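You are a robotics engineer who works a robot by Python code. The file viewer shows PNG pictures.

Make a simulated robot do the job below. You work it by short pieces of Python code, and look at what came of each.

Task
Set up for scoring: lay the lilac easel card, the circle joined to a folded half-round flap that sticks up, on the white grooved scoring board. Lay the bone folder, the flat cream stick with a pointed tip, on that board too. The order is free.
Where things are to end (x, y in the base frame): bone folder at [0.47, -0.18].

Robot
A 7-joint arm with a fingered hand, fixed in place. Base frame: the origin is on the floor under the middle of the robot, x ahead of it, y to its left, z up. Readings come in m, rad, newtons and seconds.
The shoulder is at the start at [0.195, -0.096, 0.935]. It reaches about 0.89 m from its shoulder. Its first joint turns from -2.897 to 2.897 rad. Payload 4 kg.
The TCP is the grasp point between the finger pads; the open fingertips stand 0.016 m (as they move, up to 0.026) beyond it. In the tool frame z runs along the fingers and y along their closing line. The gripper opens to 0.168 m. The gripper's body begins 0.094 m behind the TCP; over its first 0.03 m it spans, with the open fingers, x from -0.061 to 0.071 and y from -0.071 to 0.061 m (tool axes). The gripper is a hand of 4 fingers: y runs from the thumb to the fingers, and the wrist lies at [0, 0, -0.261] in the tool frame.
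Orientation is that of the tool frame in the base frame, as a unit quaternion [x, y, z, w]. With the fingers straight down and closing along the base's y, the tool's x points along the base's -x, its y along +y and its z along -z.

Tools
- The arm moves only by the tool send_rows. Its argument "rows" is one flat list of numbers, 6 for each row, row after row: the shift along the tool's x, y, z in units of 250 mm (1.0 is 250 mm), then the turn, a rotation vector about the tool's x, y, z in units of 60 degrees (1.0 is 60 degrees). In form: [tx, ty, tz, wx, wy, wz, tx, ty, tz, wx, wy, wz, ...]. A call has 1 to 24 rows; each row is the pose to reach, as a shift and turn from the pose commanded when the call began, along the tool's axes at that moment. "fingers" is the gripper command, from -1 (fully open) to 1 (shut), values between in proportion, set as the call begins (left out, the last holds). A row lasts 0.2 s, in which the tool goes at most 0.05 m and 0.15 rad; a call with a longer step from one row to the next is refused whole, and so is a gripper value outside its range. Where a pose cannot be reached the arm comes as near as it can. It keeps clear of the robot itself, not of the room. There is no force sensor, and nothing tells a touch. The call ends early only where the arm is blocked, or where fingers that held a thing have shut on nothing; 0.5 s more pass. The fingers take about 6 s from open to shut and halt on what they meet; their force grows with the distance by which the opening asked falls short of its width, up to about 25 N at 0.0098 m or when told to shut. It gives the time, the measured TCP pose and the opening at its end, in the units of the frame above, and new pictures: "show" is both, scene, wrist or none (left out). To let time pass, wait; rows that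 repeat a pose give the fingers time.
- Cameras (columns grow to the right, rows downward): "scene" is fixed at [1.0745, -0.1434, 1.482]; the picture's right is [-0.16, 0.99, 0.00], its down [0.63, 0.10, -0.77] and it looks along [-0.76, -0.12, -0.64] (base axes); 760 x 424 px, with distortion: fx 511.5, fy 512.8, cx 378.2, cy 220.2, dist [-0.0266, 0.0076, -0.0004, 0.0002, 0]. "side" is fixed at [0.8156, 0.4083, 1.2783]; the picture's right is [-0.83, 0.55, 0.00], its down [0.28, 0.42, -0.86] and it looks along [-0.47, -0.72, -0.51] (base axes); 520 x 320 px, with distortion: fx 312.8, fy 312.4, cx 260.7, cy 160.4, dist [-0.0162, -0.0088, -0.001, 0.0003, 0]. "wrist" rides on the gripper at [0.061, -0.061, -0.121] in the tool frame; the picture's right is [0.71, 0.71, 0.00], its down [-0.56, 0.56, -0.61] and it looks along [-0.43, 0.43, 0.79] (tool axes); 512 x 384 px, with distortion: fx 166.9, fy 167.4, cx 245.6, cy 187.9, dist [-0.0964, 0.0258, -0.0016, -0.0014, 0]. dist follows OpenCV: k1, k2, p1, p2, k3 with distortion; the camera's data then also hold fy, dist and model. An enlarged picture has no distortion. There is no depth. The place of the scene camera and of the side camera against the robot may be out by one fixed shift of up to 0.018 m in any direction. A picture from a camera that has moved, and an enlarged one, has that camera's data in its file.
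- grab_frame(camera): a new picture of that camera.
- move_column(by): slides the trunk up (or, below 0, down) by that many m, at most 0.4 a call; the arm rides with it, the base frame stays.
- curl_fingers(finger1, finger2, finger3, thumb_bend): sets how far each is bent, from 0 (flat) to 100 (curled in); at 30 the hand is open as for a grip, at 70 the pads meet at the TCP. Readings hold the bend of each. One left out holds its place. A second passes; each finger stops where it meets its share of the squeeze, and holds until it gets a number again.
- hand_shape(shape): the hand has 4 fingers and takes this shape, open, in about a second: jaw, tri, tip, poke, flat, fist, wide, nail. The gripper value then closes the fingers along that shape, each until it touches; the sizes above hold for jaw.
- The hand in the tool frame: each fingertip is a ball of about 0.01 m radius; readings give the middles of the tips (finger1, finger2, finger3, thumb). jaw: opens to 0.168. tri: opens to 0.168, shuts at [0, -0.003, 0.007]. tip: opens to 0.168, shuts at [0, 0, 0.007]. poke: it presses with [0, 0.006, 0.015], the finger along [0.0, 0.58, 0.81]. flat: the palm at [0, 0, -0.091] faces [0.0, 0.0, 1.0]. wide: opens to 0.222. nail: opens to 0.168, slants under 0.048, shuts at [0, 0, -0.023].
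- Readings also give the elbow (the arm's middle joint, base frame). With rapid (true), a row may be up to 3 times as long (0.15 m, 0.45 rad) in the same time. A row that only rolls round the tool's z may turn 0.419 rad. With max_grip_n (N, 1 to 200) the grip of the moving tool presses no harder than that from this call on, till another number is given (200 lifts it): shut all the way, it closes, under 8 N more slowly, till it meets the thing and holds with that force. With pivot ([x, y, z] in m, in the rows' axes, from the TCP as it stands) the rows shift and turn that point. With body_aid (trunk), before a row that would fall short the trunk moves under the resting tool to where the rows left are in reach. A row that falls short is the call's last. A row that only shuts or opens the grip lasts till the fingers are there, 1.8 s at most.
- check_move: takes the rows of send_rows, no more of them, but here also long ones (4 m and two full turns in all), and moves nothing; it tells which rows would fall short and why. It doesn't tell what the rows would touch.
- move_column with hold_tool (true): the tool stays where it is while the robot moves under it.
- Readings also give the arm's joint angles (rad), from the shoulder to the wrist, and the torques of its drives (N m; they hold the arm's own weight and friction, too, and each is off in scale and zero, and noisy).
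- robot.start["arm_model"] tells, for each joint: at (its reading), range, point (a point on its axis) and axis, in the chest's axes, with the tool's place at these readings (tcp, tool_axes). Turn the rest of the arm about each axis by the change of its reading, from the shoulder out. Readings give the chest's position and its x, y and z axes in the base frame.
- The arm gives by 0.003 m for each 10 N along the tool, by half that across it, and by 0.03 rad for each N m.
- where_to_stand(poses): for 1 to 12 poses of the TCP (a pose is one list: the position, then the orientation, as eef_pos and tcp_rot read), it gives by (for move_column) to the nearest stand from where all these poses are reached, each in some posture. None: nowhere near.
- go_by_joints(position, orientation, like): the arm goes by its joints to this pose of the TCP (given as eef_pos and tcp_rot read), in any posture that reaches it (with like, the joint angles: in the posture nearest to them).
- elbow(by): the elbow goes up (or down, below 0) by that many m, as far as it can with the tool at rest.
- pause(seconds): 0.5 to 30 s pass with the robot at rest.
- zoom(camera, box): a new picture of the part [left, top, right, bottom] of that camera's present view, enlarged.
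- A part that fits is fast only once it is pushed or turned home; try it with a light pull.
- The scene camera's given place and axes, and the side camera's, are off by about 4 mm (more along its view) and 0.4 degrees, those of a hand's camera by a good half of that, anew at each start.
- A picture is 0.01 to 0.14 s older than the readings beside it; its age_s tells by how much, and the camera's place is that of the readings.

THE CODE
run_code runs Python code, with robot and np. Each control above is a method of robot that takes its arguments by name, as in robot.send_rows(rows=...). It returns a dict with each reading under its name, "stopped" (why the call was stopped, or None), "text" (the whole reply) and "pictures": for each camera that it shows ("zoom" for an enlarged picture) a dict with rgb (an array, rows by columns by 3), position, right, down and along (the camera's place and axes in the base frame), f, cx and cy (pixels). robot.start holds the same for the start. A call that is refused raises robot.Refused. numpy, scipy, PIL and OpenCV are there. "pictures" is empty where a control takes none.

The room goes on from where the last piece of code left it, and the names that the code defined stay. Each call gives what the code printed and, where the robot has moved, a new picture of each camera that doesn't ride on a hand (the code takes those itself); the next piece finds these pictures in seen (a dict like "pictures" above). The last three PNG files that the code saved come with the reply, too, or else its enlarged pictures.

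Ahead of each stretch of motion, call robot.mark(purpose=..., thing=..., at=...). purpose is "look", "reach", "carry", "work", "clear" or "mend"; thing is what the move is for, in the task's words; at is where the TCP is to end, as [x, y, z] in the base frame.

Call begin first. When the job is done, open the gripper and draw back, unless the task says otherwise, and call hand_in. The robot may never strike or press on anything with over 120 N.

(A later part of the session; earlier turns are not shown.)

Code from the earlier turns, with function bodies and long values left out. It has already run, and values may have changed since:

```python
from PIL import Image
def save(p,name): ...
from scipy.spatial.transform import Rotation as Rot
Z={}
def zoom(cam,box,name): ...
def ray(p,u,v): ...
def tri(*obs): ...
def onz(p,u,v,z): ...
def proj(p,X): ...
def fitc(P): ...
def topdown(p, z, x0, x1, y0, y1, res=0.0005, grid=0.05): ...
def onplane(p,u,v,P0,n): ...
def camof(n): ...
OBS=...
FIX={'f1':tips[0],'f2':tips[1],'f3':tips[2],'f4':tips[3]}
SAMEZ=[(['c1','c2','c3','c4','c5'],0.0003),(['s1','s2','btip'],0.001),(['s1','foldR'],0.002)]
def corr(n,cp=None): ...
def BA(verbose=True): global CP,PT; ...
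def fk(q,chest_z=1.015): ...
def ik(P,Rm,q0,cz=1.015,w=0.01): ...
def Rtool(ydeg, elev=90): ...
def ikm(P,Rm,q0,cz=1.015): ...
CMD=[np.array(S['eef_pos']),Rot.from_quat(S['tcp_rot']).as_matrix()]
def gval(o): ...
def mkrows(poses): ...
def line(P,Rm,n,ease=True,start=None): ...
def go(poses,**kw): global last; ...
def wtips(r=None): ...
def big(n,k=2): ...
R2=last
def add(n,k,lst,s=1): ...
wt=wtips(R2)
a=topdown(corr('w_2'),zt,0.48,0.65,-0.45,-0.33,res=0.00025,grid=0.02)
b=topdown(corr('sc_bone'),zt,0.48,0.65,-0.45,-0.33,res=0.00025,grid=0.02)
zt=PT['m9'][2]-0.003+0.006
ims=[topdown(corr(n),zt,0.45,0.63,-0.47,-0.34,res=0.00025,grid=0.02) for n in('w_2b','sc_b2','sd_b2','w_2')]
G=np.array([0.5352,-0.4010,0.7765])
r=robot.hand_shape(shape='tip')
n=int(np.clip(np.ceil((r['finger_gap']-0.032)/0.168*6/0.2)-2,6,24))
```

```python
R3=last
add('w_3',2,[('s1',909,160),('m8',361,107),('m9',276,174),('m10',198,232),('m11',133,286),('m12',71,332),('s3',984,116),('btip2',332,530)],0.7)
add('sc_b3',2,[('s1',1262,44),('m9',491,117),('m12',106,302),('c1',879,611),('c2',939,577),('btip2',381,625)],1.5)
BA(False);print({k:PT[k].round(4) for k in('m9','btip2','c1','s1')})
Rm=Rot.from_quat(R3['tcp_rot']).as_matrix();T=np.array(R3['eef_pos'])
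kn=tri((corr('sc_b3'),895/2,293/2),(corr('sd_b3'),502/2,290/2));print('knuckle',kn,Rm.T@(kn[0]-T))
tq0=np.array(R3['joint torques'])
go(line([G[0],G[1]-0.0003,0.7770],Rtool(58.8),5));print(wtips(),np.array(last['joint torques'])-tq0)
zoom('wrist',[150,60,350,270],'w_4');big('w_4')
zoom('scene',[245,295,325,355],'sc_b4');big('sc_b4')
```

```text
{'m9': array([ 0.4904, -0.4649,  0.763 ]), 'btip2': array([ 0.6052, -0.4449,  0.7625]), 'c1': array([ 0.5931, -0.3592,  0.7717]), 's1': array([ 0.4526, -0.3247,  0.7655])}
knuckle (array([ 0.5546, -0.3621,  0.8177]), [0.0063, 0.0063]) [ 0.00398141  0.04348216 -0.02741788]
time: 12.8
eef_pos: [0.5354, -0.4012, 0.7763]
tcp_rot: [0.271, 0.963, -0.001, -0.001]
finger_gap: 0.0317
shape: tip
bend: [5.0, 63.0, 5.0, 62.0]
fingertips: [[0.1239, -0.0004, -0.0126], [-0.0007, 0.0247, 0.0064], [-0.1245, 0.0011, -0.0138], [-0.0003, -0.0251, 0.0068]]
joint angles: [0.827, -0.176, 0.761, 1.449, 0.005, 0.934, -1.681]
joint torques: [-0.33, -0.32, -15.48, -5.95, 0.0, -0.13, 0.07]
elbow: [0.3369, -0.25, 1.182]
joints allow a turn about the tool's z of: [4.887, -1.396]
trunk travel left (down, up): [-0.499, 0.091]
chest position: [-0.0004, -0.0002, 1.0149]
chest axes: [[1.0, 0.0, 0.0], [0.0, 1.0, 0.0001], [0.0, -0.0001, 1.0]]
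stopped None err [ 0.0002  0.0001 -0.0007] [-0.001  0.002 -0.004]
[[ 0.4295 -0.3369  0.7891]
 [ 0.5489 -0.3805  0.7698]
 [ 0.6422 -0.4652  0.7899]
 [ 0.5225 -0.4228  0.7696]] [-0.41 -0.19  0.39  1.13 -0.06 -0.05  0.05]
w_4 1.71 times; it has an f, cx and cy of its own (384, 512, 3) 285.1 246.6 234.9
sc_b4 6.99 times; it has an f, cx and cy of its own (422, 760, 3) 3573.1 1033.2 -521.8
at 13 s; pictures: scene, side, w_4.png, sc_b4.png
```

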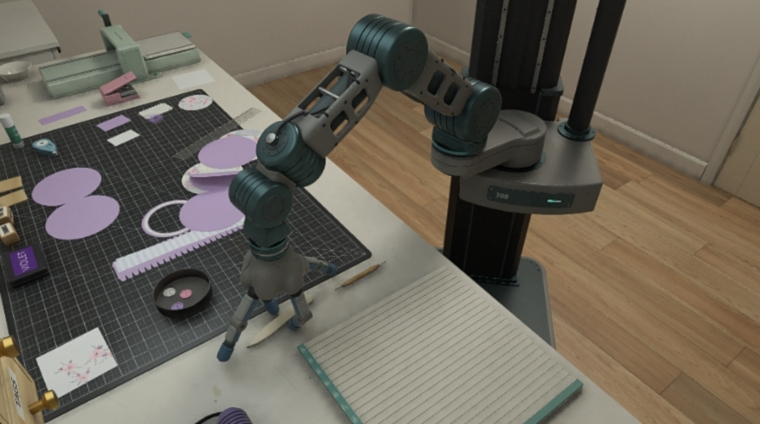

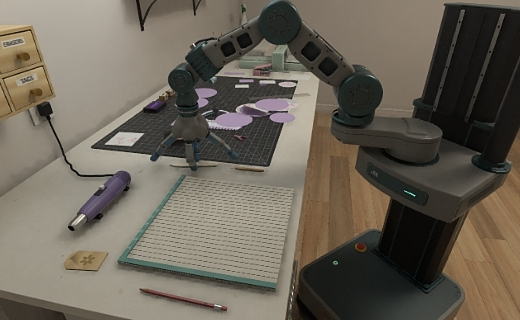

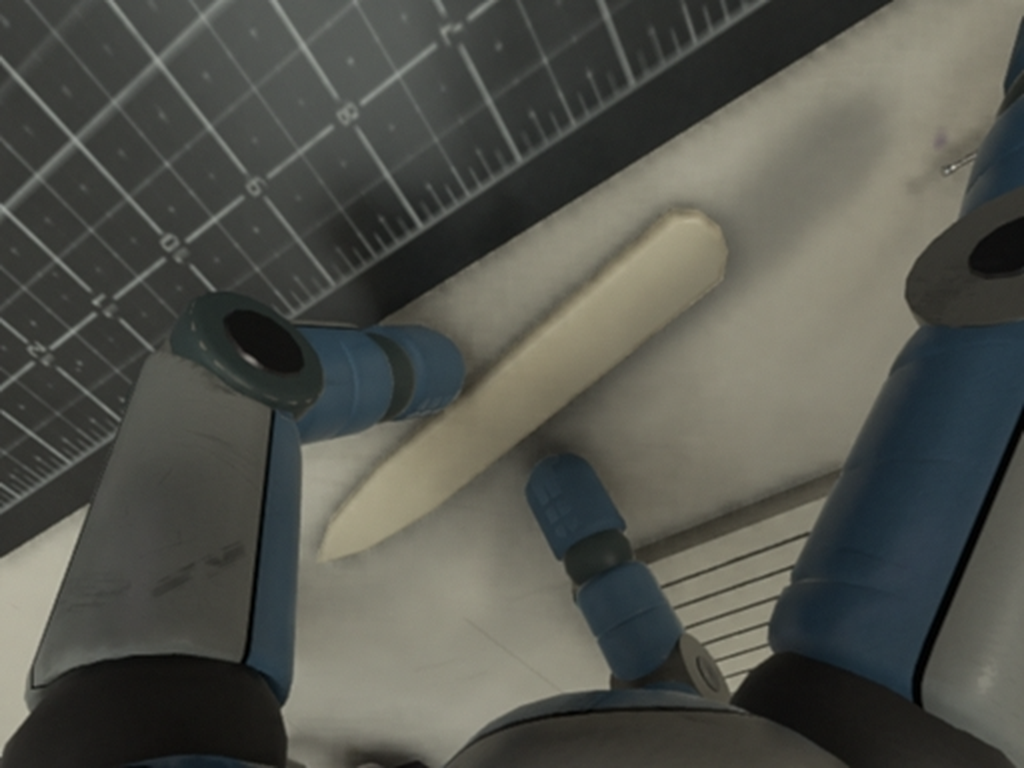

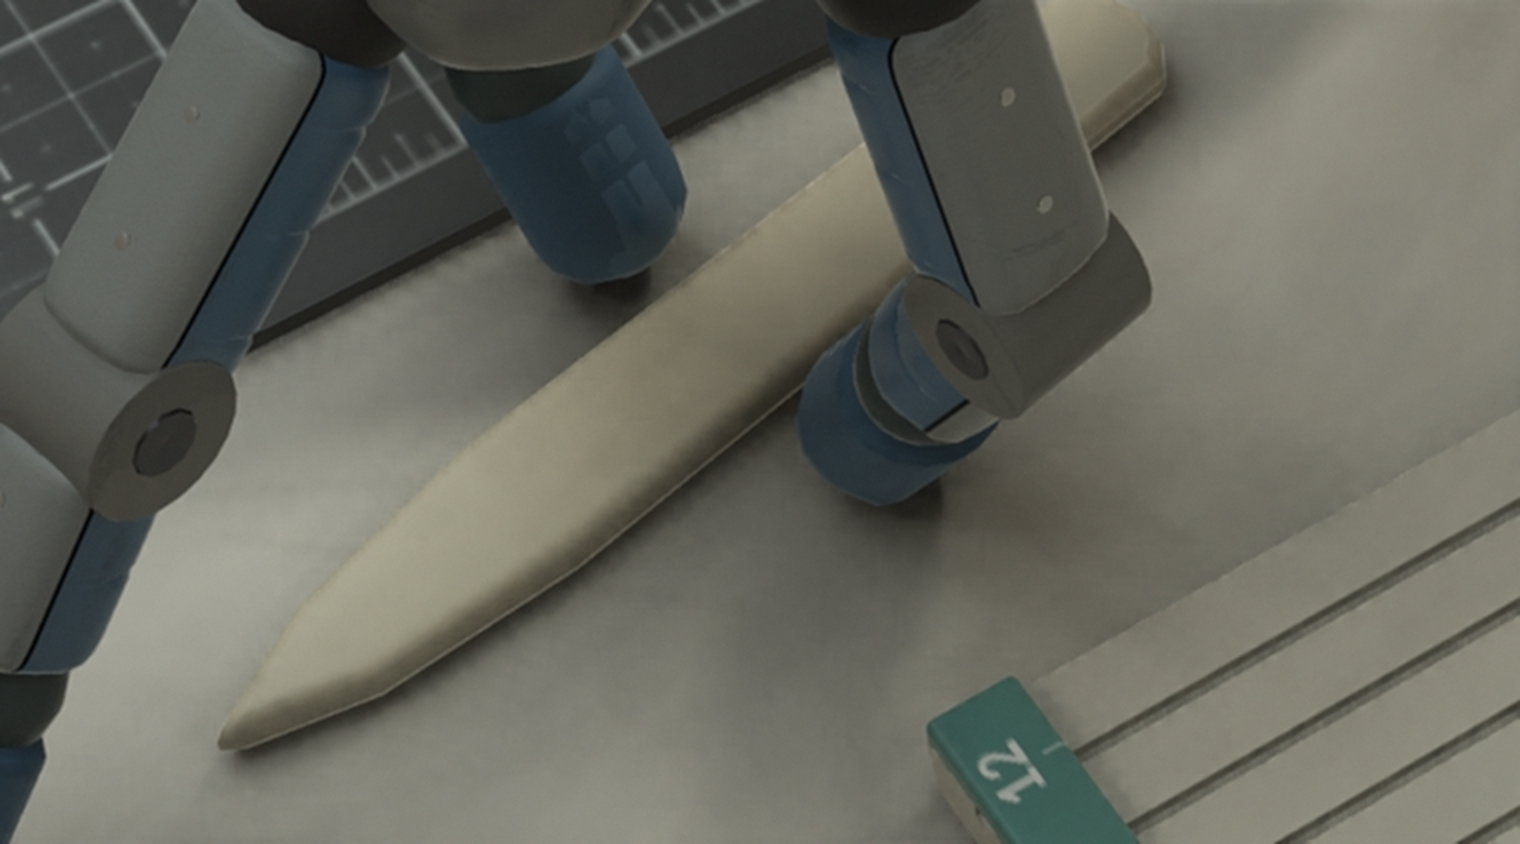

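```python
go(line([G[0],G[1]-0.0003,0.7761],Rtool(58.8),1)*6,fingers=1,max_grip_n=5);print(wtips(),np.array(last['joint torques'])-tq0)
zoom('wrist',[150,60,350,270],'w_4');big('w_4')
zoom('scene',[245,295,325,355],'sc_b4');big('sc_b4')
```

```text
time: 14.9
eef_pos: [0.5351, -0.4012, 0.776]
tcp_rot: [0.271, 0.963, -0.001, -0.001]
finger_gap: 0.0178
shape: tip
bend: [22.0, 66.0, 22.0, 66.0]
fingertips: [[0.1034, -0.0003, 0.0017], [-0.0001, 0.0181, 0.0062], [-0.1033, 0.0001, 0.0016], [-0.0003, -0.017, 0.0055]]
joint angles: [0.829, -0.176, 0.761, 1.45, 0.003, 0.932, -1.681]
joint torques: [0.09, -0.24, -14.8, -6.01, 0.2, -0.07, 0.04]
elbow: [0.3369, -0.25, 1.182]
joints allow a turn about the tool's z of: [4.887, -1.396]
trunk travel left (down, up): [-0.499, 0.091]
chest position: [-0.0005, -0.0001, 1.0149]
chest axes: [[1.0, 0.0, 0.0001], [0.0, 1.0, 0.0], [-0.0001, 0.0, 1.0]]
stopped None err [-0.0001  0.0001 -0.0001] [-0.001  0.002 -0.004]
[[ 0.4467 -0.3475  0.7744]
 [ 0.5446 -0.3858  0.7698]
 [ 0.6233 -0.455   0.7743]
 [ 0.5265 -0.4159  0.7705]] [ 0.01 -0.11  1.07  1.07  0.14  0.01  0.02]
w_4 1.71 times; it has an f, cx and cy of its own (384, 512, 3) 285.1 246.6 234.9
sc_b4 6.99 times; it has an f, cx and cy of its own (422, 760, 3) 3573.1 1033.2 -521.8
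at 15 s; pictures: scene, side, w_4.png, sc_b4.png
```

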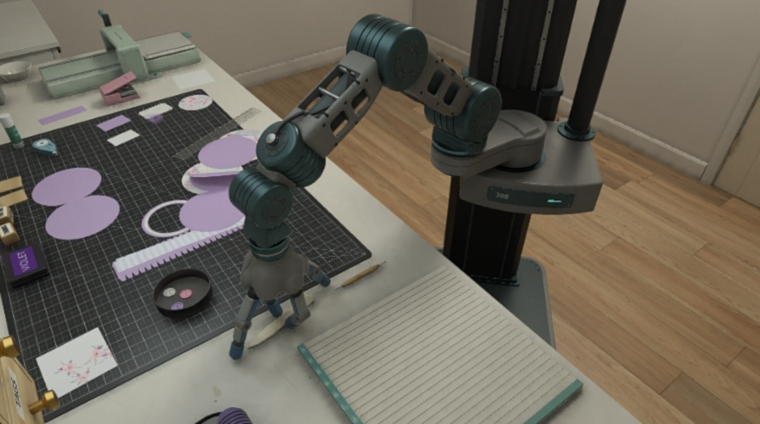

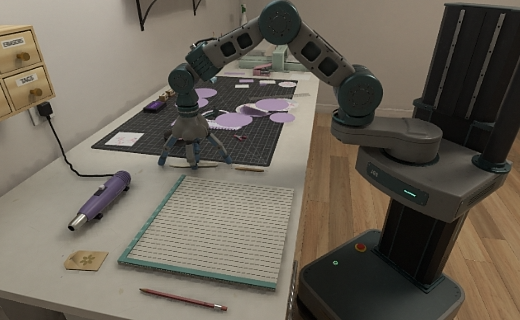

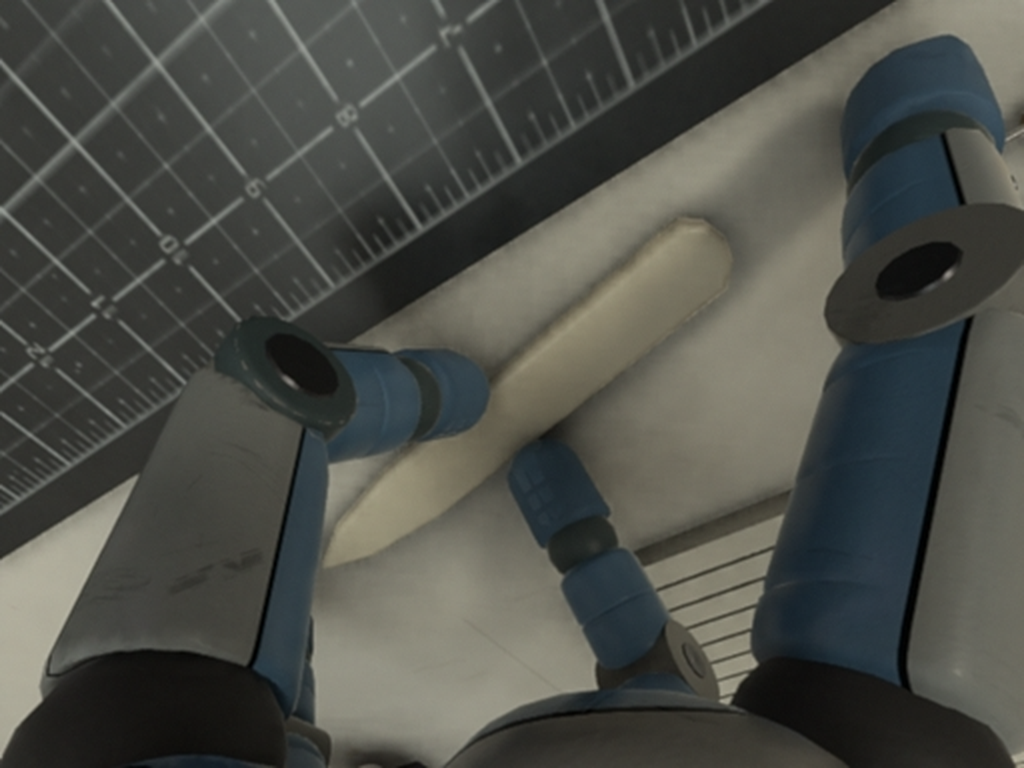

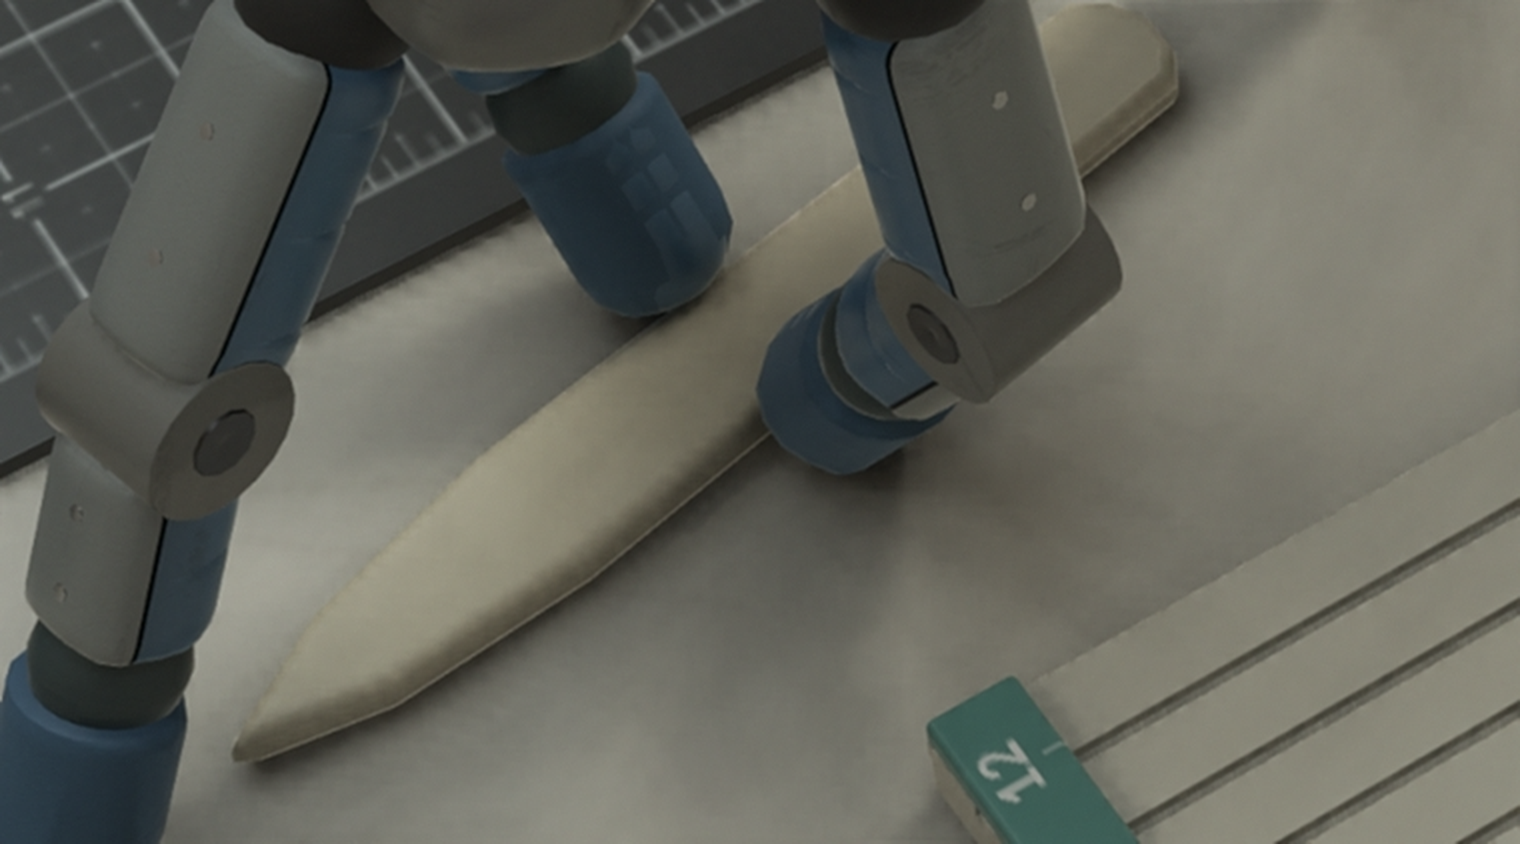

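```python
robot.mark(purpose='carry',thing='bone folder',at=[0.467,-0.177,0.785])
go(line([G[0],G[1]-0.0003,0.801],Rtool(58.8),4));print(wtips())
zoom('wrist',[150,60,350,270],'w_5');big('w_5')
zoom('side',[155,135,235,180],'sd_b5');big('sd_b5')
```

```text
time: 16.1
eef_pos: [0.5347, -0.4004, 0.7996]
tcp_rot: [0.271, 0.963, -0.001, -0.002]
finger_gap: 0.0008
shape: tip
bend: [5.0, 69.0, 5.0, 70.0]
fingertips: [[0.123, 0.0004, -0.0118], [0.0002, 0.0112, 0.0069], [-0.1239, 0.0, -0.0121], [-0.0002, -0.0097, 0.0079]]
joint angles: [0.827, -0.173, 0.714, 1.442, 0.005, 0.988, -1.682]
joint torques: [-0.56, -0.41, -15.48, -7.3, 0.07, -0.02, 0.02]
elbow: [0.3332, -0.2433, 1.1897]
joints allow a turn about the tool's z of: [4.887, -1.396]
trunk travel left (down, up): [-0.499, 0.091]
chest position: [-0.0004, -0.0002, 1.0149]
chest axes: [[1.0, 0.0, 0.0], [0.0, 1.0, 0.0], [0.0, 0.0, 1.0]]
stopped in row 4: the held thing left the tool; the commanded pose is now the measured one
stopped stopped in row 4: the held thing left the tool; the commanded pose is now the measured one err [-0.0005  0.0009 -0.0014] [-0.001  0.004 -0.004]
[[ 0.43   -0.3359  0.8118]
 [ 0.5403 -0.3907  0.7927]
 [ 0.6405 -0.465   0.8113]
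 [ 0.5298 -0.4088  0.7917]]
w_5 1.71 times; it has an f, cx and cy of its own (384, 512, 3) 285.1 246.6 234.9
sd_b5 6.48 times; it has an f, cx and cy of its own (321, 520, 3) 2027.0 686.3 178.9
at 16 s; pictures: scene, side, w_5.png, sd_b5.png
```

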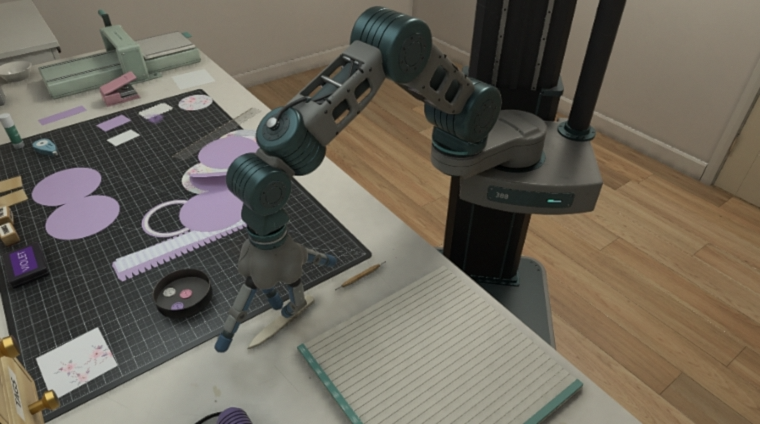

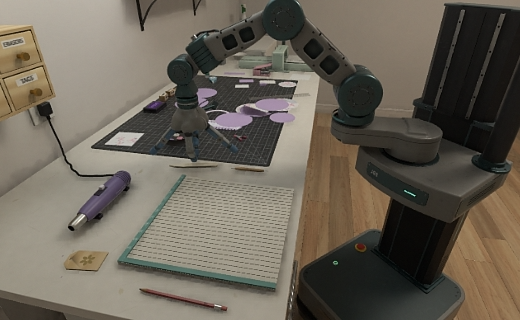

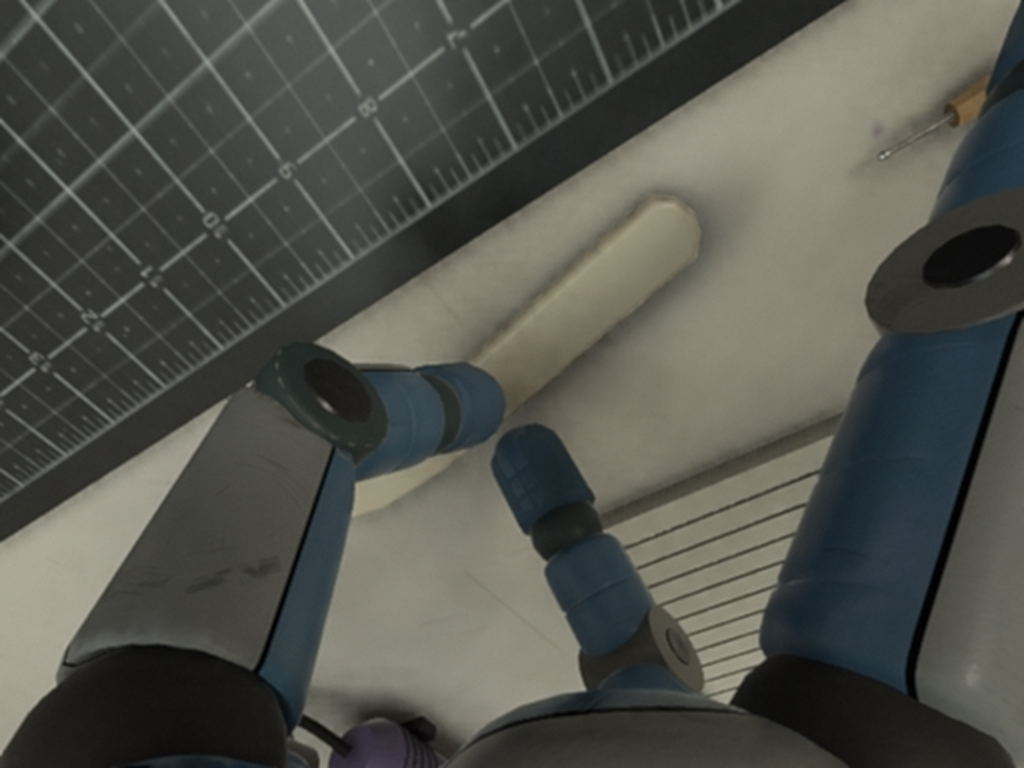

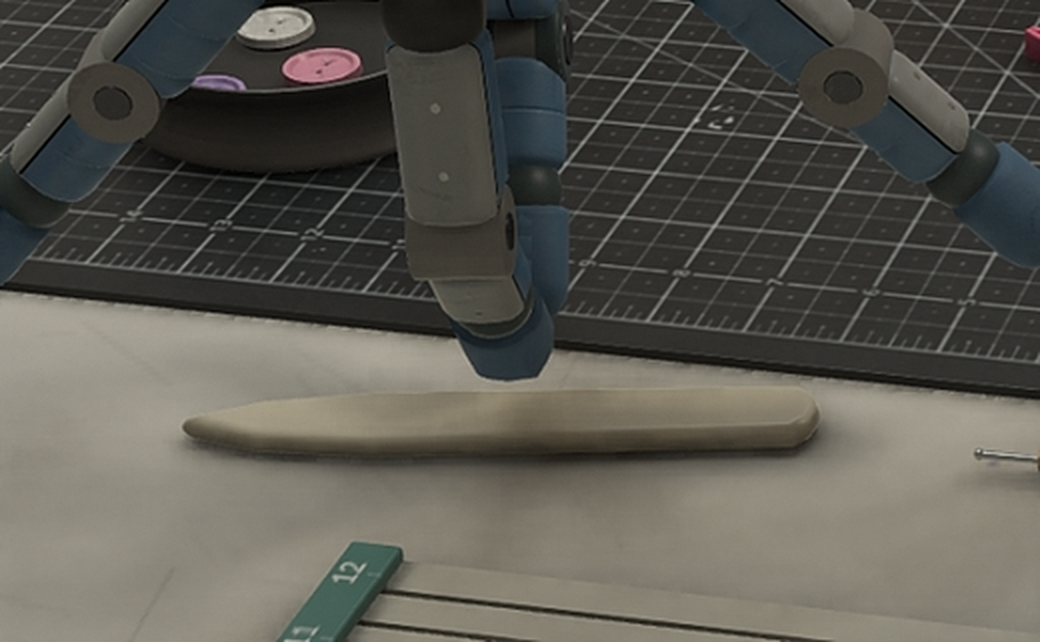

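```python
CMD[0]=np.array(last['eef_pos']);CMD[1]=Rot.from_quat(last['tcp_rot']).as_matrix()
G=np.array([0.5360,-0.4002,0.748])
robot.mark(purpose='mend',thing='bone folder',at=G.tolist())
r=robot.hand_shape(shape='nail');print(r['fingertips'],r['finger_gap'],r['time'])
n=int(np.clip(np.ceil((r['finger_gap']-0.031)/0.168*6/0.2)-2,6,24))
go(line([G[0],G[1],0.784],Rtool(58.8),n),fingers=gval(0.031),max_grip_n=25);print(wtips())
Image.fromarray(np.hstack([topdown(corr(n),0.7665,0.45,0.63,-0.47,-0.34,res=0.00025,grid=0.02) for n in('w_4','w_5')])).save('td.png')
```

```text
[[0.123, 0.0004, -0.0118], [0.0, 0.09, 0.0082], [-0.1239, 0.0, -0.0121], [0.0002, -0.0899, 0.0079]] 0.1672 17.0
time: 24.0
eef_pos: [0.535, -0.4003, 0.7846]
tcp_rot: [0.271, 0.963, -0.001, -0.002]
finger_gap: 0.0313
shape: nail
bend: [4.0, 70.0, 4.0, 45.0]
fingertips: [[0.1243, -0.0002, -0.0124], [0.0006, 0.0252, -0.0229], [-0.1235, -0.0001, -0.0132], [-0.0002, -0.0254, -0.0232]]
joint angles: [0.824, -0.173, 0.744, 1.447, 0.005, 0.953, -1.681]
joint torques: [-0.44, -0.44, -15.72, -6.64, 0.19, -0.13, 0.05]
elbow: [0.3356, -0.246, 1.1816]
joints allow a turn about the tool's z of: [4.887, -1.396]
trunk travel left (down, up): [-0.499, 0.091]
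chest position: [-0.0003, -0.0002, 1.0149]
chest axes: [[1.0, 0.0, -0.0001], [0.0, 1.0, 0.0], [0.0001, 0.0, 1.0]]
stopped None err [-0.001  -0.0001  0.0006] [-0.001  0.004 -0.004]
[[ 0.4289 -0.3356  0.7974]
 [ 0.5477 -0.3785  0.8074]
 [ 0.6404 -0.4648  0.7974]
 [ 0.522  -0.4221  0.8079]]
at 24 s; pictures: scene, side, td.png
```

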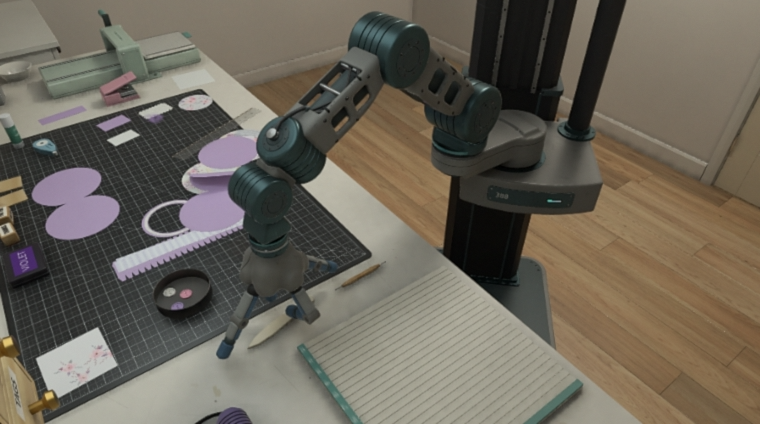

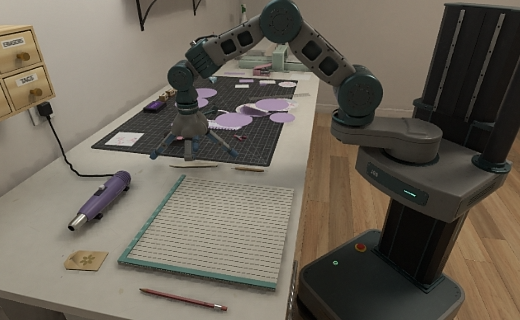

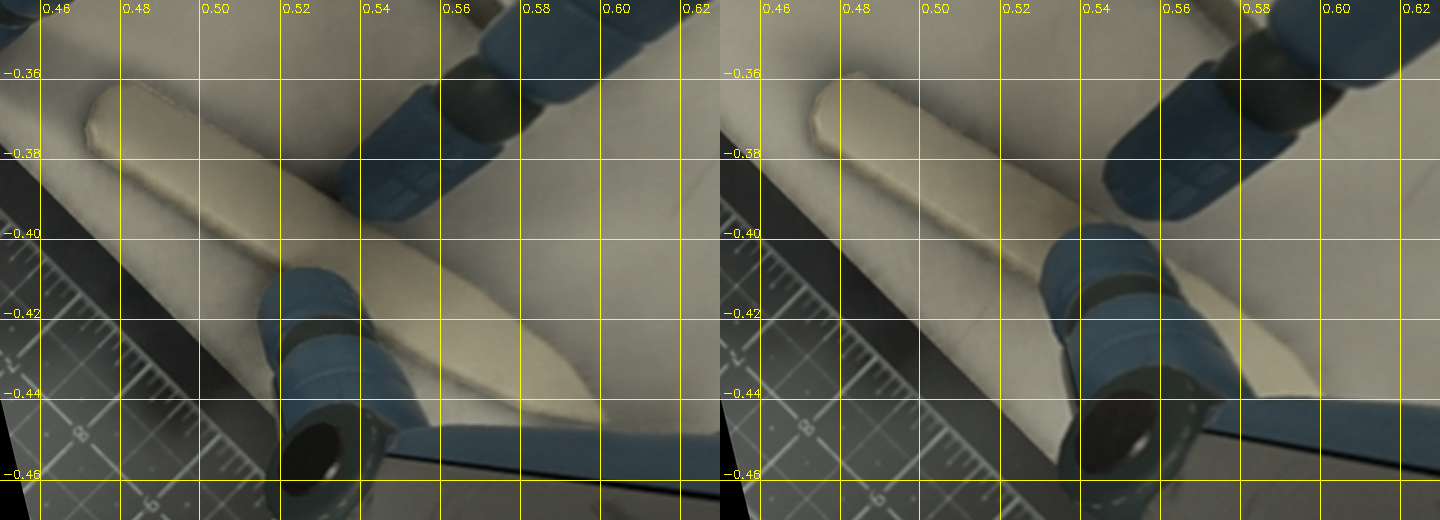

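```python
r=robot.curl_fingers(finger1=0,finger3=0);print(r['text']);last=r
zoom('wrist',[200,140,300,240],'w_6');big('w_6')
zoom('side',[130,120,250,185],'sd_b6');big('sd_b6')
```

```text
time: 24.9
eef_pos: [0.5349, -0.4003, 0.7846]
tcp_rot: [0.271, 0.963, -0.001, -0.002]
finger_gap: 0.1135
shape: fingers
bend: [2.0, 70.0, 0.0, 45.0]
fingertips: [[0.1264, 0.0002, -0.0157], [0.0006, 0.0252, -0.0229], [-0.1292, -0.0003, -0.0172], [-0.0002, -0.0254, -0.0232]]
joint angles: [0.824, -0.173, 0.744, 1.447, 0.005, 0.953, -1.681]
joint torques: [-0.3, -0.45, -15.79, -6.87, 0.1, -0.08, 0.05]
elbow: [0.3356, -0.246, 1.1816]
trunk travel left (down, up): [-0.499, 0.091]
chest position: [-0.0004, -0.0002, 1.0149]
chest axes: [[1.0, 0.0, 0.0], [0.0, 1.0, 0.0001], [0.0, -0.0001, 1.0]]
w_6 3.78 times; it has an f, cx and cy of its own (384, 512, 3) 630.5 238.2 183.3
sd_b6 4.32 times; it has an f, cx and cy of its own (321, 520, 3) 1349.9 566.0 194.3
at 25 s; pictures: scene, side, w_6.png, sd_b6.png
```

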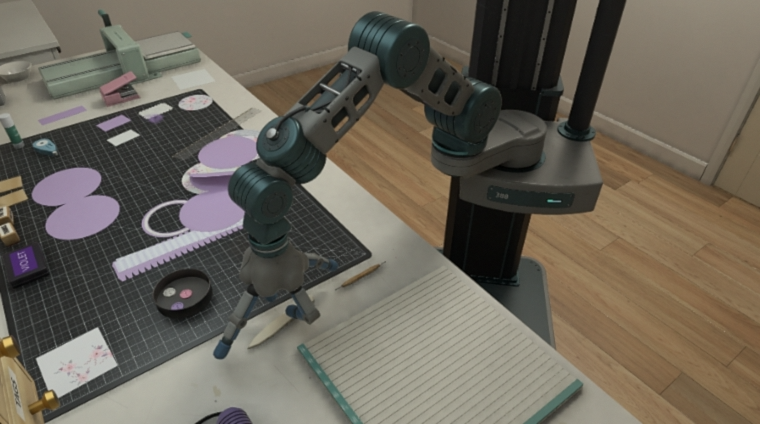

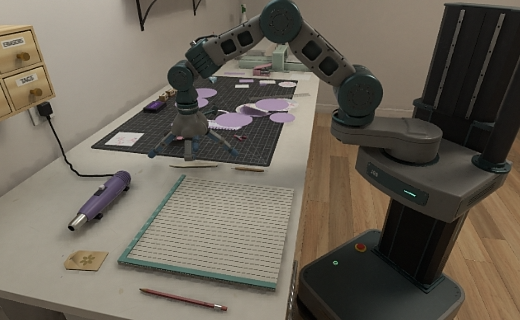

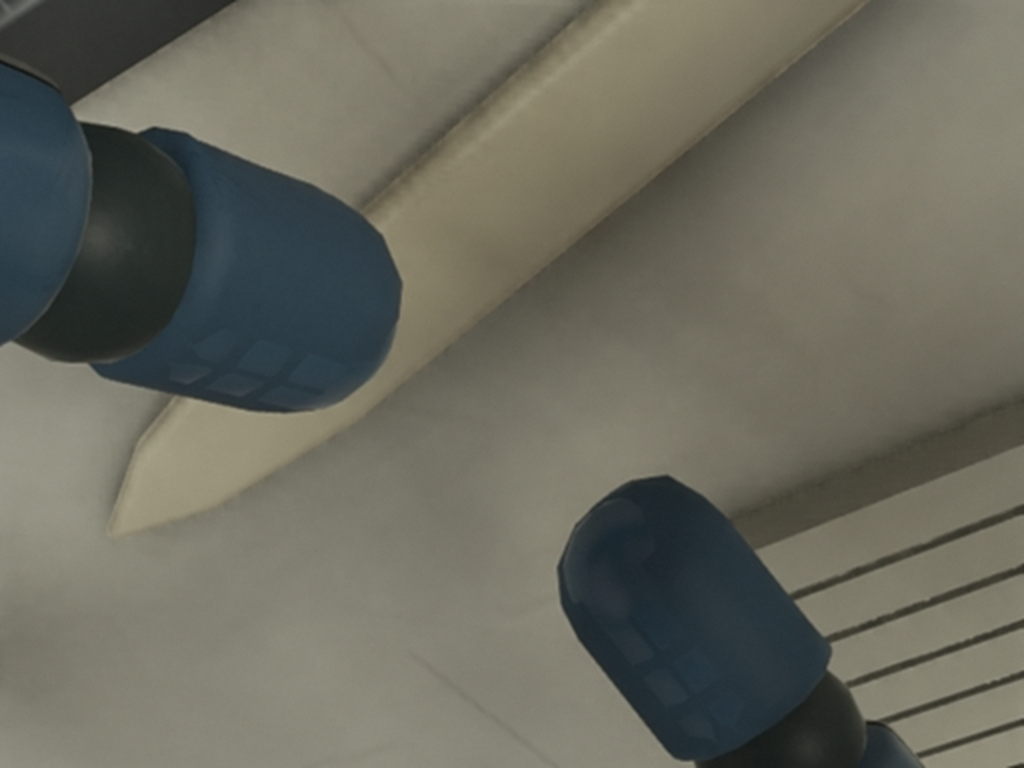

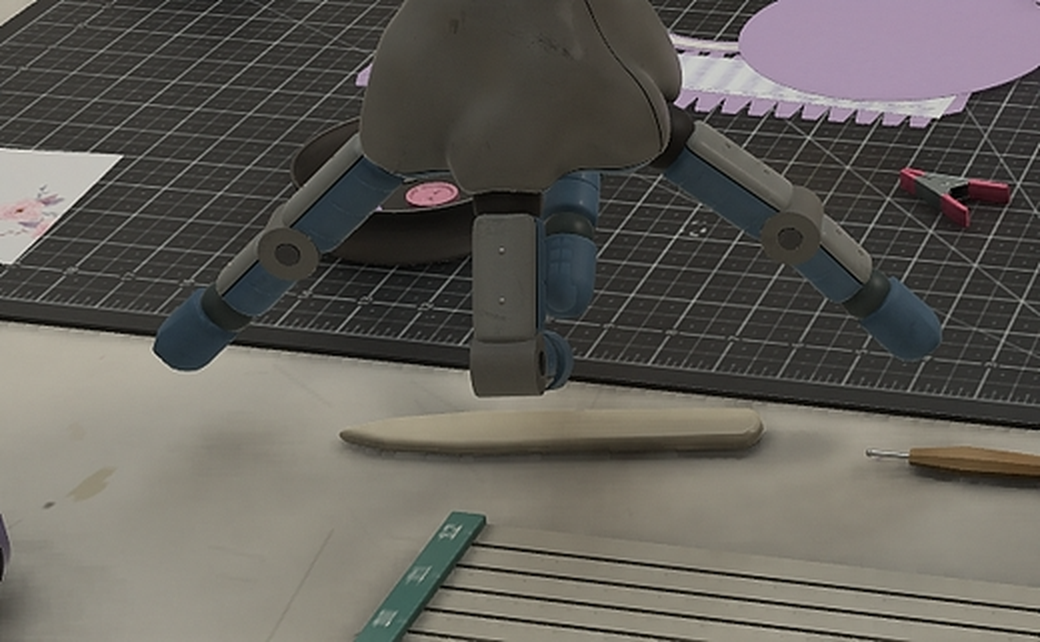

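```python
tq0=np.array(last['joint torques'])
go(line([G[0]+0.0005,G[1],0.7495],Rtool(58.8),8));print(wtips(),np.array(last['joint torques'])-tq0)
zoom('wrist',[200,140,300,240],'w_6');big('w_6')
zoom('side',[130,120,250,185],'sd_b6');big('sd_b6')
zoom('scene',[215,275,345,370],'sc_b6');big('sc_b6')
```

```text
time: 27.0
eef_pos: [0.5358, -0.3999, 0.7508]
tcp_rot: [0.271, 0.963, -0.001, -0.002]
finger_gap: 0.1161
shape: fingers
bend: [0.0, 70.0, 0.0, 45.0]
fingertips: [[0.1276, 0.0004, -0.0175], [0.0006, 0.0252, -0.0229], [-0.1292, 0.0006, -0.0177], [-0.0002, -0.0254, -0.0232]]
joint angles: [0.822, -0.169, 0.819, 1.447, 0.005, 0.88, -1.681]
joint torques: [0.21, -0.89, -16.11, -6.35, -0.01, -0.14, 0.08]
elbow: [0.3439, -0.2537, 1.167]
joints allow a turn about the tool's z of: [4.887, -1.396]
trunk travel left (down, up): [-0.499, 0.091]
chest position: [-0.0004, -0.0002, 1.0149]
chest axes: [[1.0, 0.0, 0.0], [0.0, 1.0, 0.0], [0.0, 0.0, 1.0]]
stopped None err [-0.0007  0.0003  0.0013] [-0.001  0.004 -0.004]
[[ 0.4272 -0.333   0.7687]
 [ 0.5485 -0.3781  0.7736]
 [ 0.6464 -0.4668  0.7681]
 [ 0.5228 -0.4217  0.7741]] [ 0.51 -0.44 -0.32  0.52 -0.11 -0.06  0.03]
w_6 3.78 times; it has an f, cx and cy of its own (384, 512, 3) 630.5 238.2 183.3
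sd_b6 4.32 times; it has an f, cx and cy of its own (321, 520, 3) 1349.9 566.0 194.3
sc_b6 4.41 times; it has an f, cx and cy of its own (422, 760, 3) 2256.2 814.9 -241.2
at 27 s; pictures: scene, side, w_6.png, sd_b6.png, sc_b6.png
```

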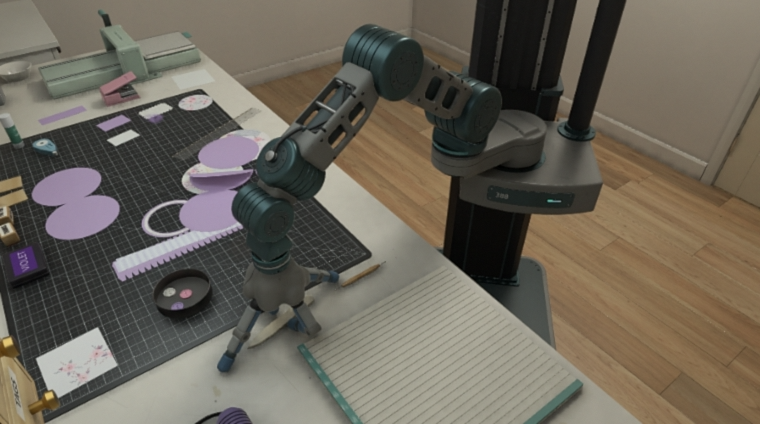

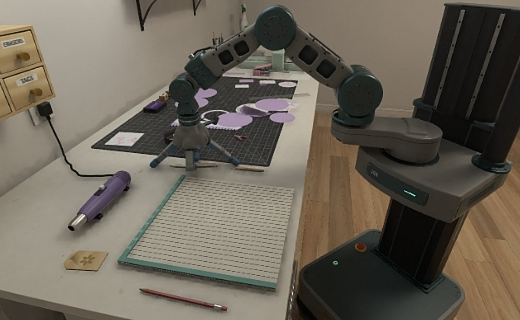

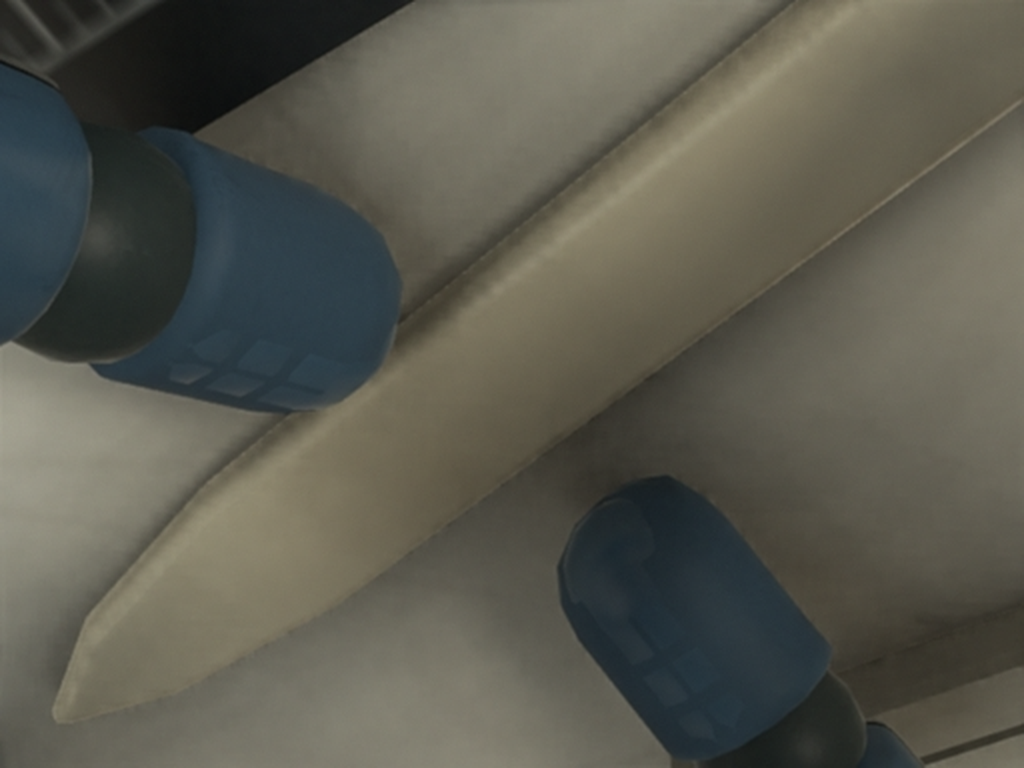

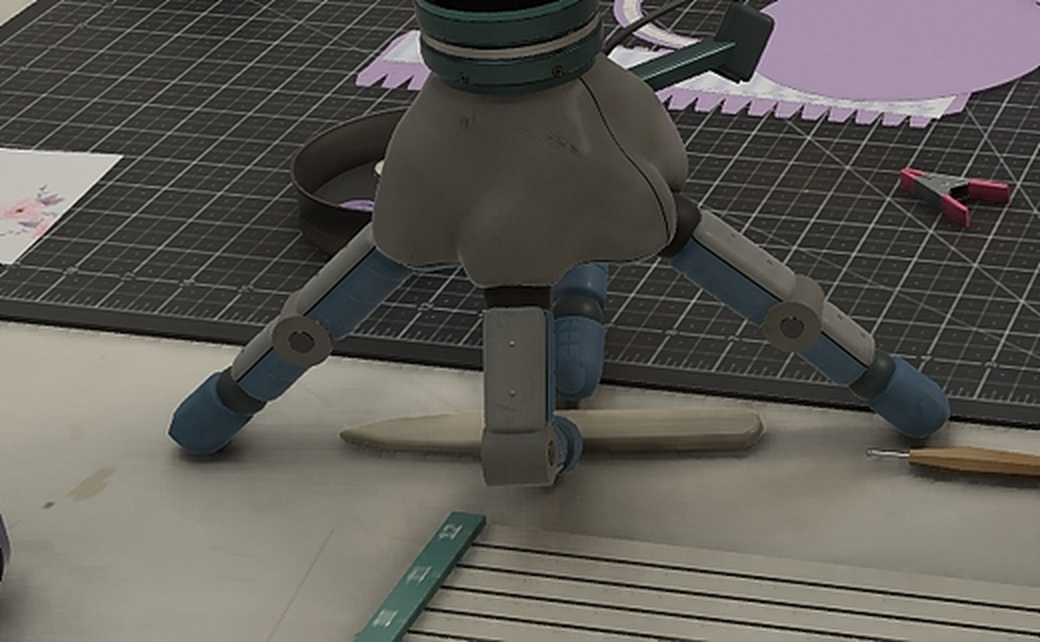

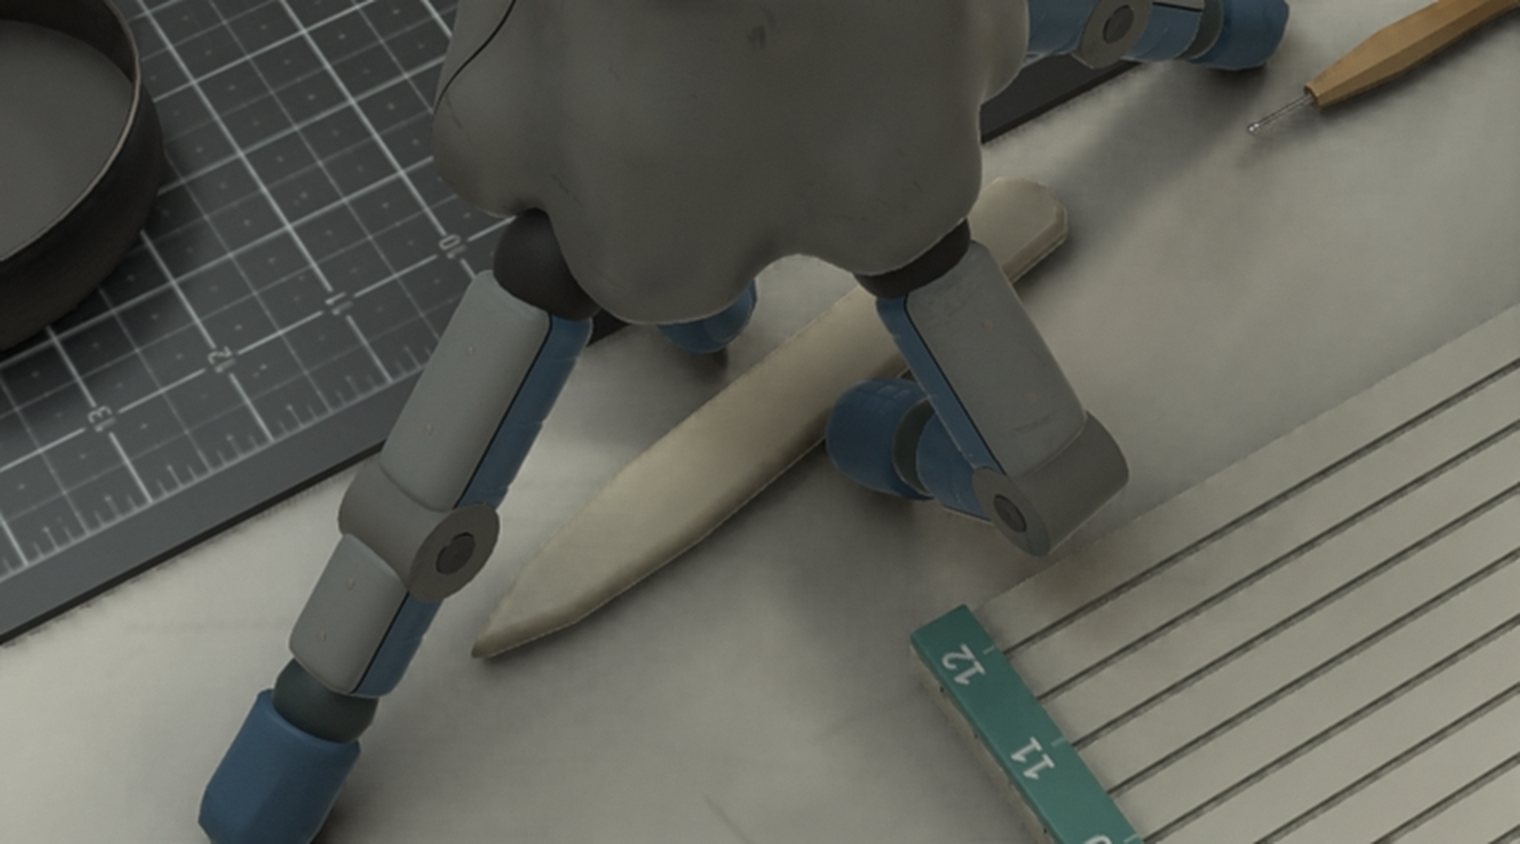

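```python
tq1=np.array(last['joint torques'])
go(line([G[0]+0.0005,G[1],0.7455],Rtool(58.8),3));print(wtips(),np.array(last['joint torques'])-tq1)
zoom('wrist',[200,140,300,240],'w_6');big('w_6')
zoom('side',[130,120,250,185],'sd_b6');big('sd_b6')
```

```text
time: 28.1
eef_pos: [0.5338, -0.4019, 0.7498]
tcp_rot: [0.27, 0.963, 0.001, -0.007]
finger_gap: 0.1137
shape: fingers
bend: [2.0, 70.0, 0.0, 45.0]
fingertips: [[0.1256, -0.0001, -0.0152], [0.0006, 0.0252, -0.0229], [-0.1299, 0.0, -0.0196], [-0.0002, -0.0254, -0.0232]]
joint angles: [0.82, -0.168, 0.831, 1.433, 0.007, 0.894, -1.682]
joint torques: [-0.65, -0.28, -13.42, -6.04, 0.1, -1.09, 0.03]
elbow: [0.3456, -0.2534, 1.1658]
joints allow a turn about the tool's z of: [4.887, -1.396]
trunk travel left (down, up): [-0.499, 0.091]
chest position: [-0.0009, 0.0002, 1.015]
chest axes: [[1.0, 0.0, 0.0005], [0.0, 1.0, -0.0003], [-0.0005, 0.0003, 1.0]]
stopped None err [-0.0027 -0.0017  0.0043] [ 0.006  0.013 -0.002]
[[ 0.4267 -0.3368  0.7668]
 [ 0.5467 -0.3802  0.7727]
 [ 0.645  -0.4695  0.7676]
 [ 0.5211 -0.4238  0.773 ]] [-0.86  0.61  2.69  0.31  0.11 -0.95 -0.05]
w_6 3.78 times; it has an f, cx and cy of its own (384, 512, 3) 630.5 238.2 183.3
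sd_b6 4.32 times; it has an f, cx and cy of its own (321, 520, 3) 1349.9 566.0 194.3
at 28 s; pictures: scene, side, w_6.png, sd_b6.png
```

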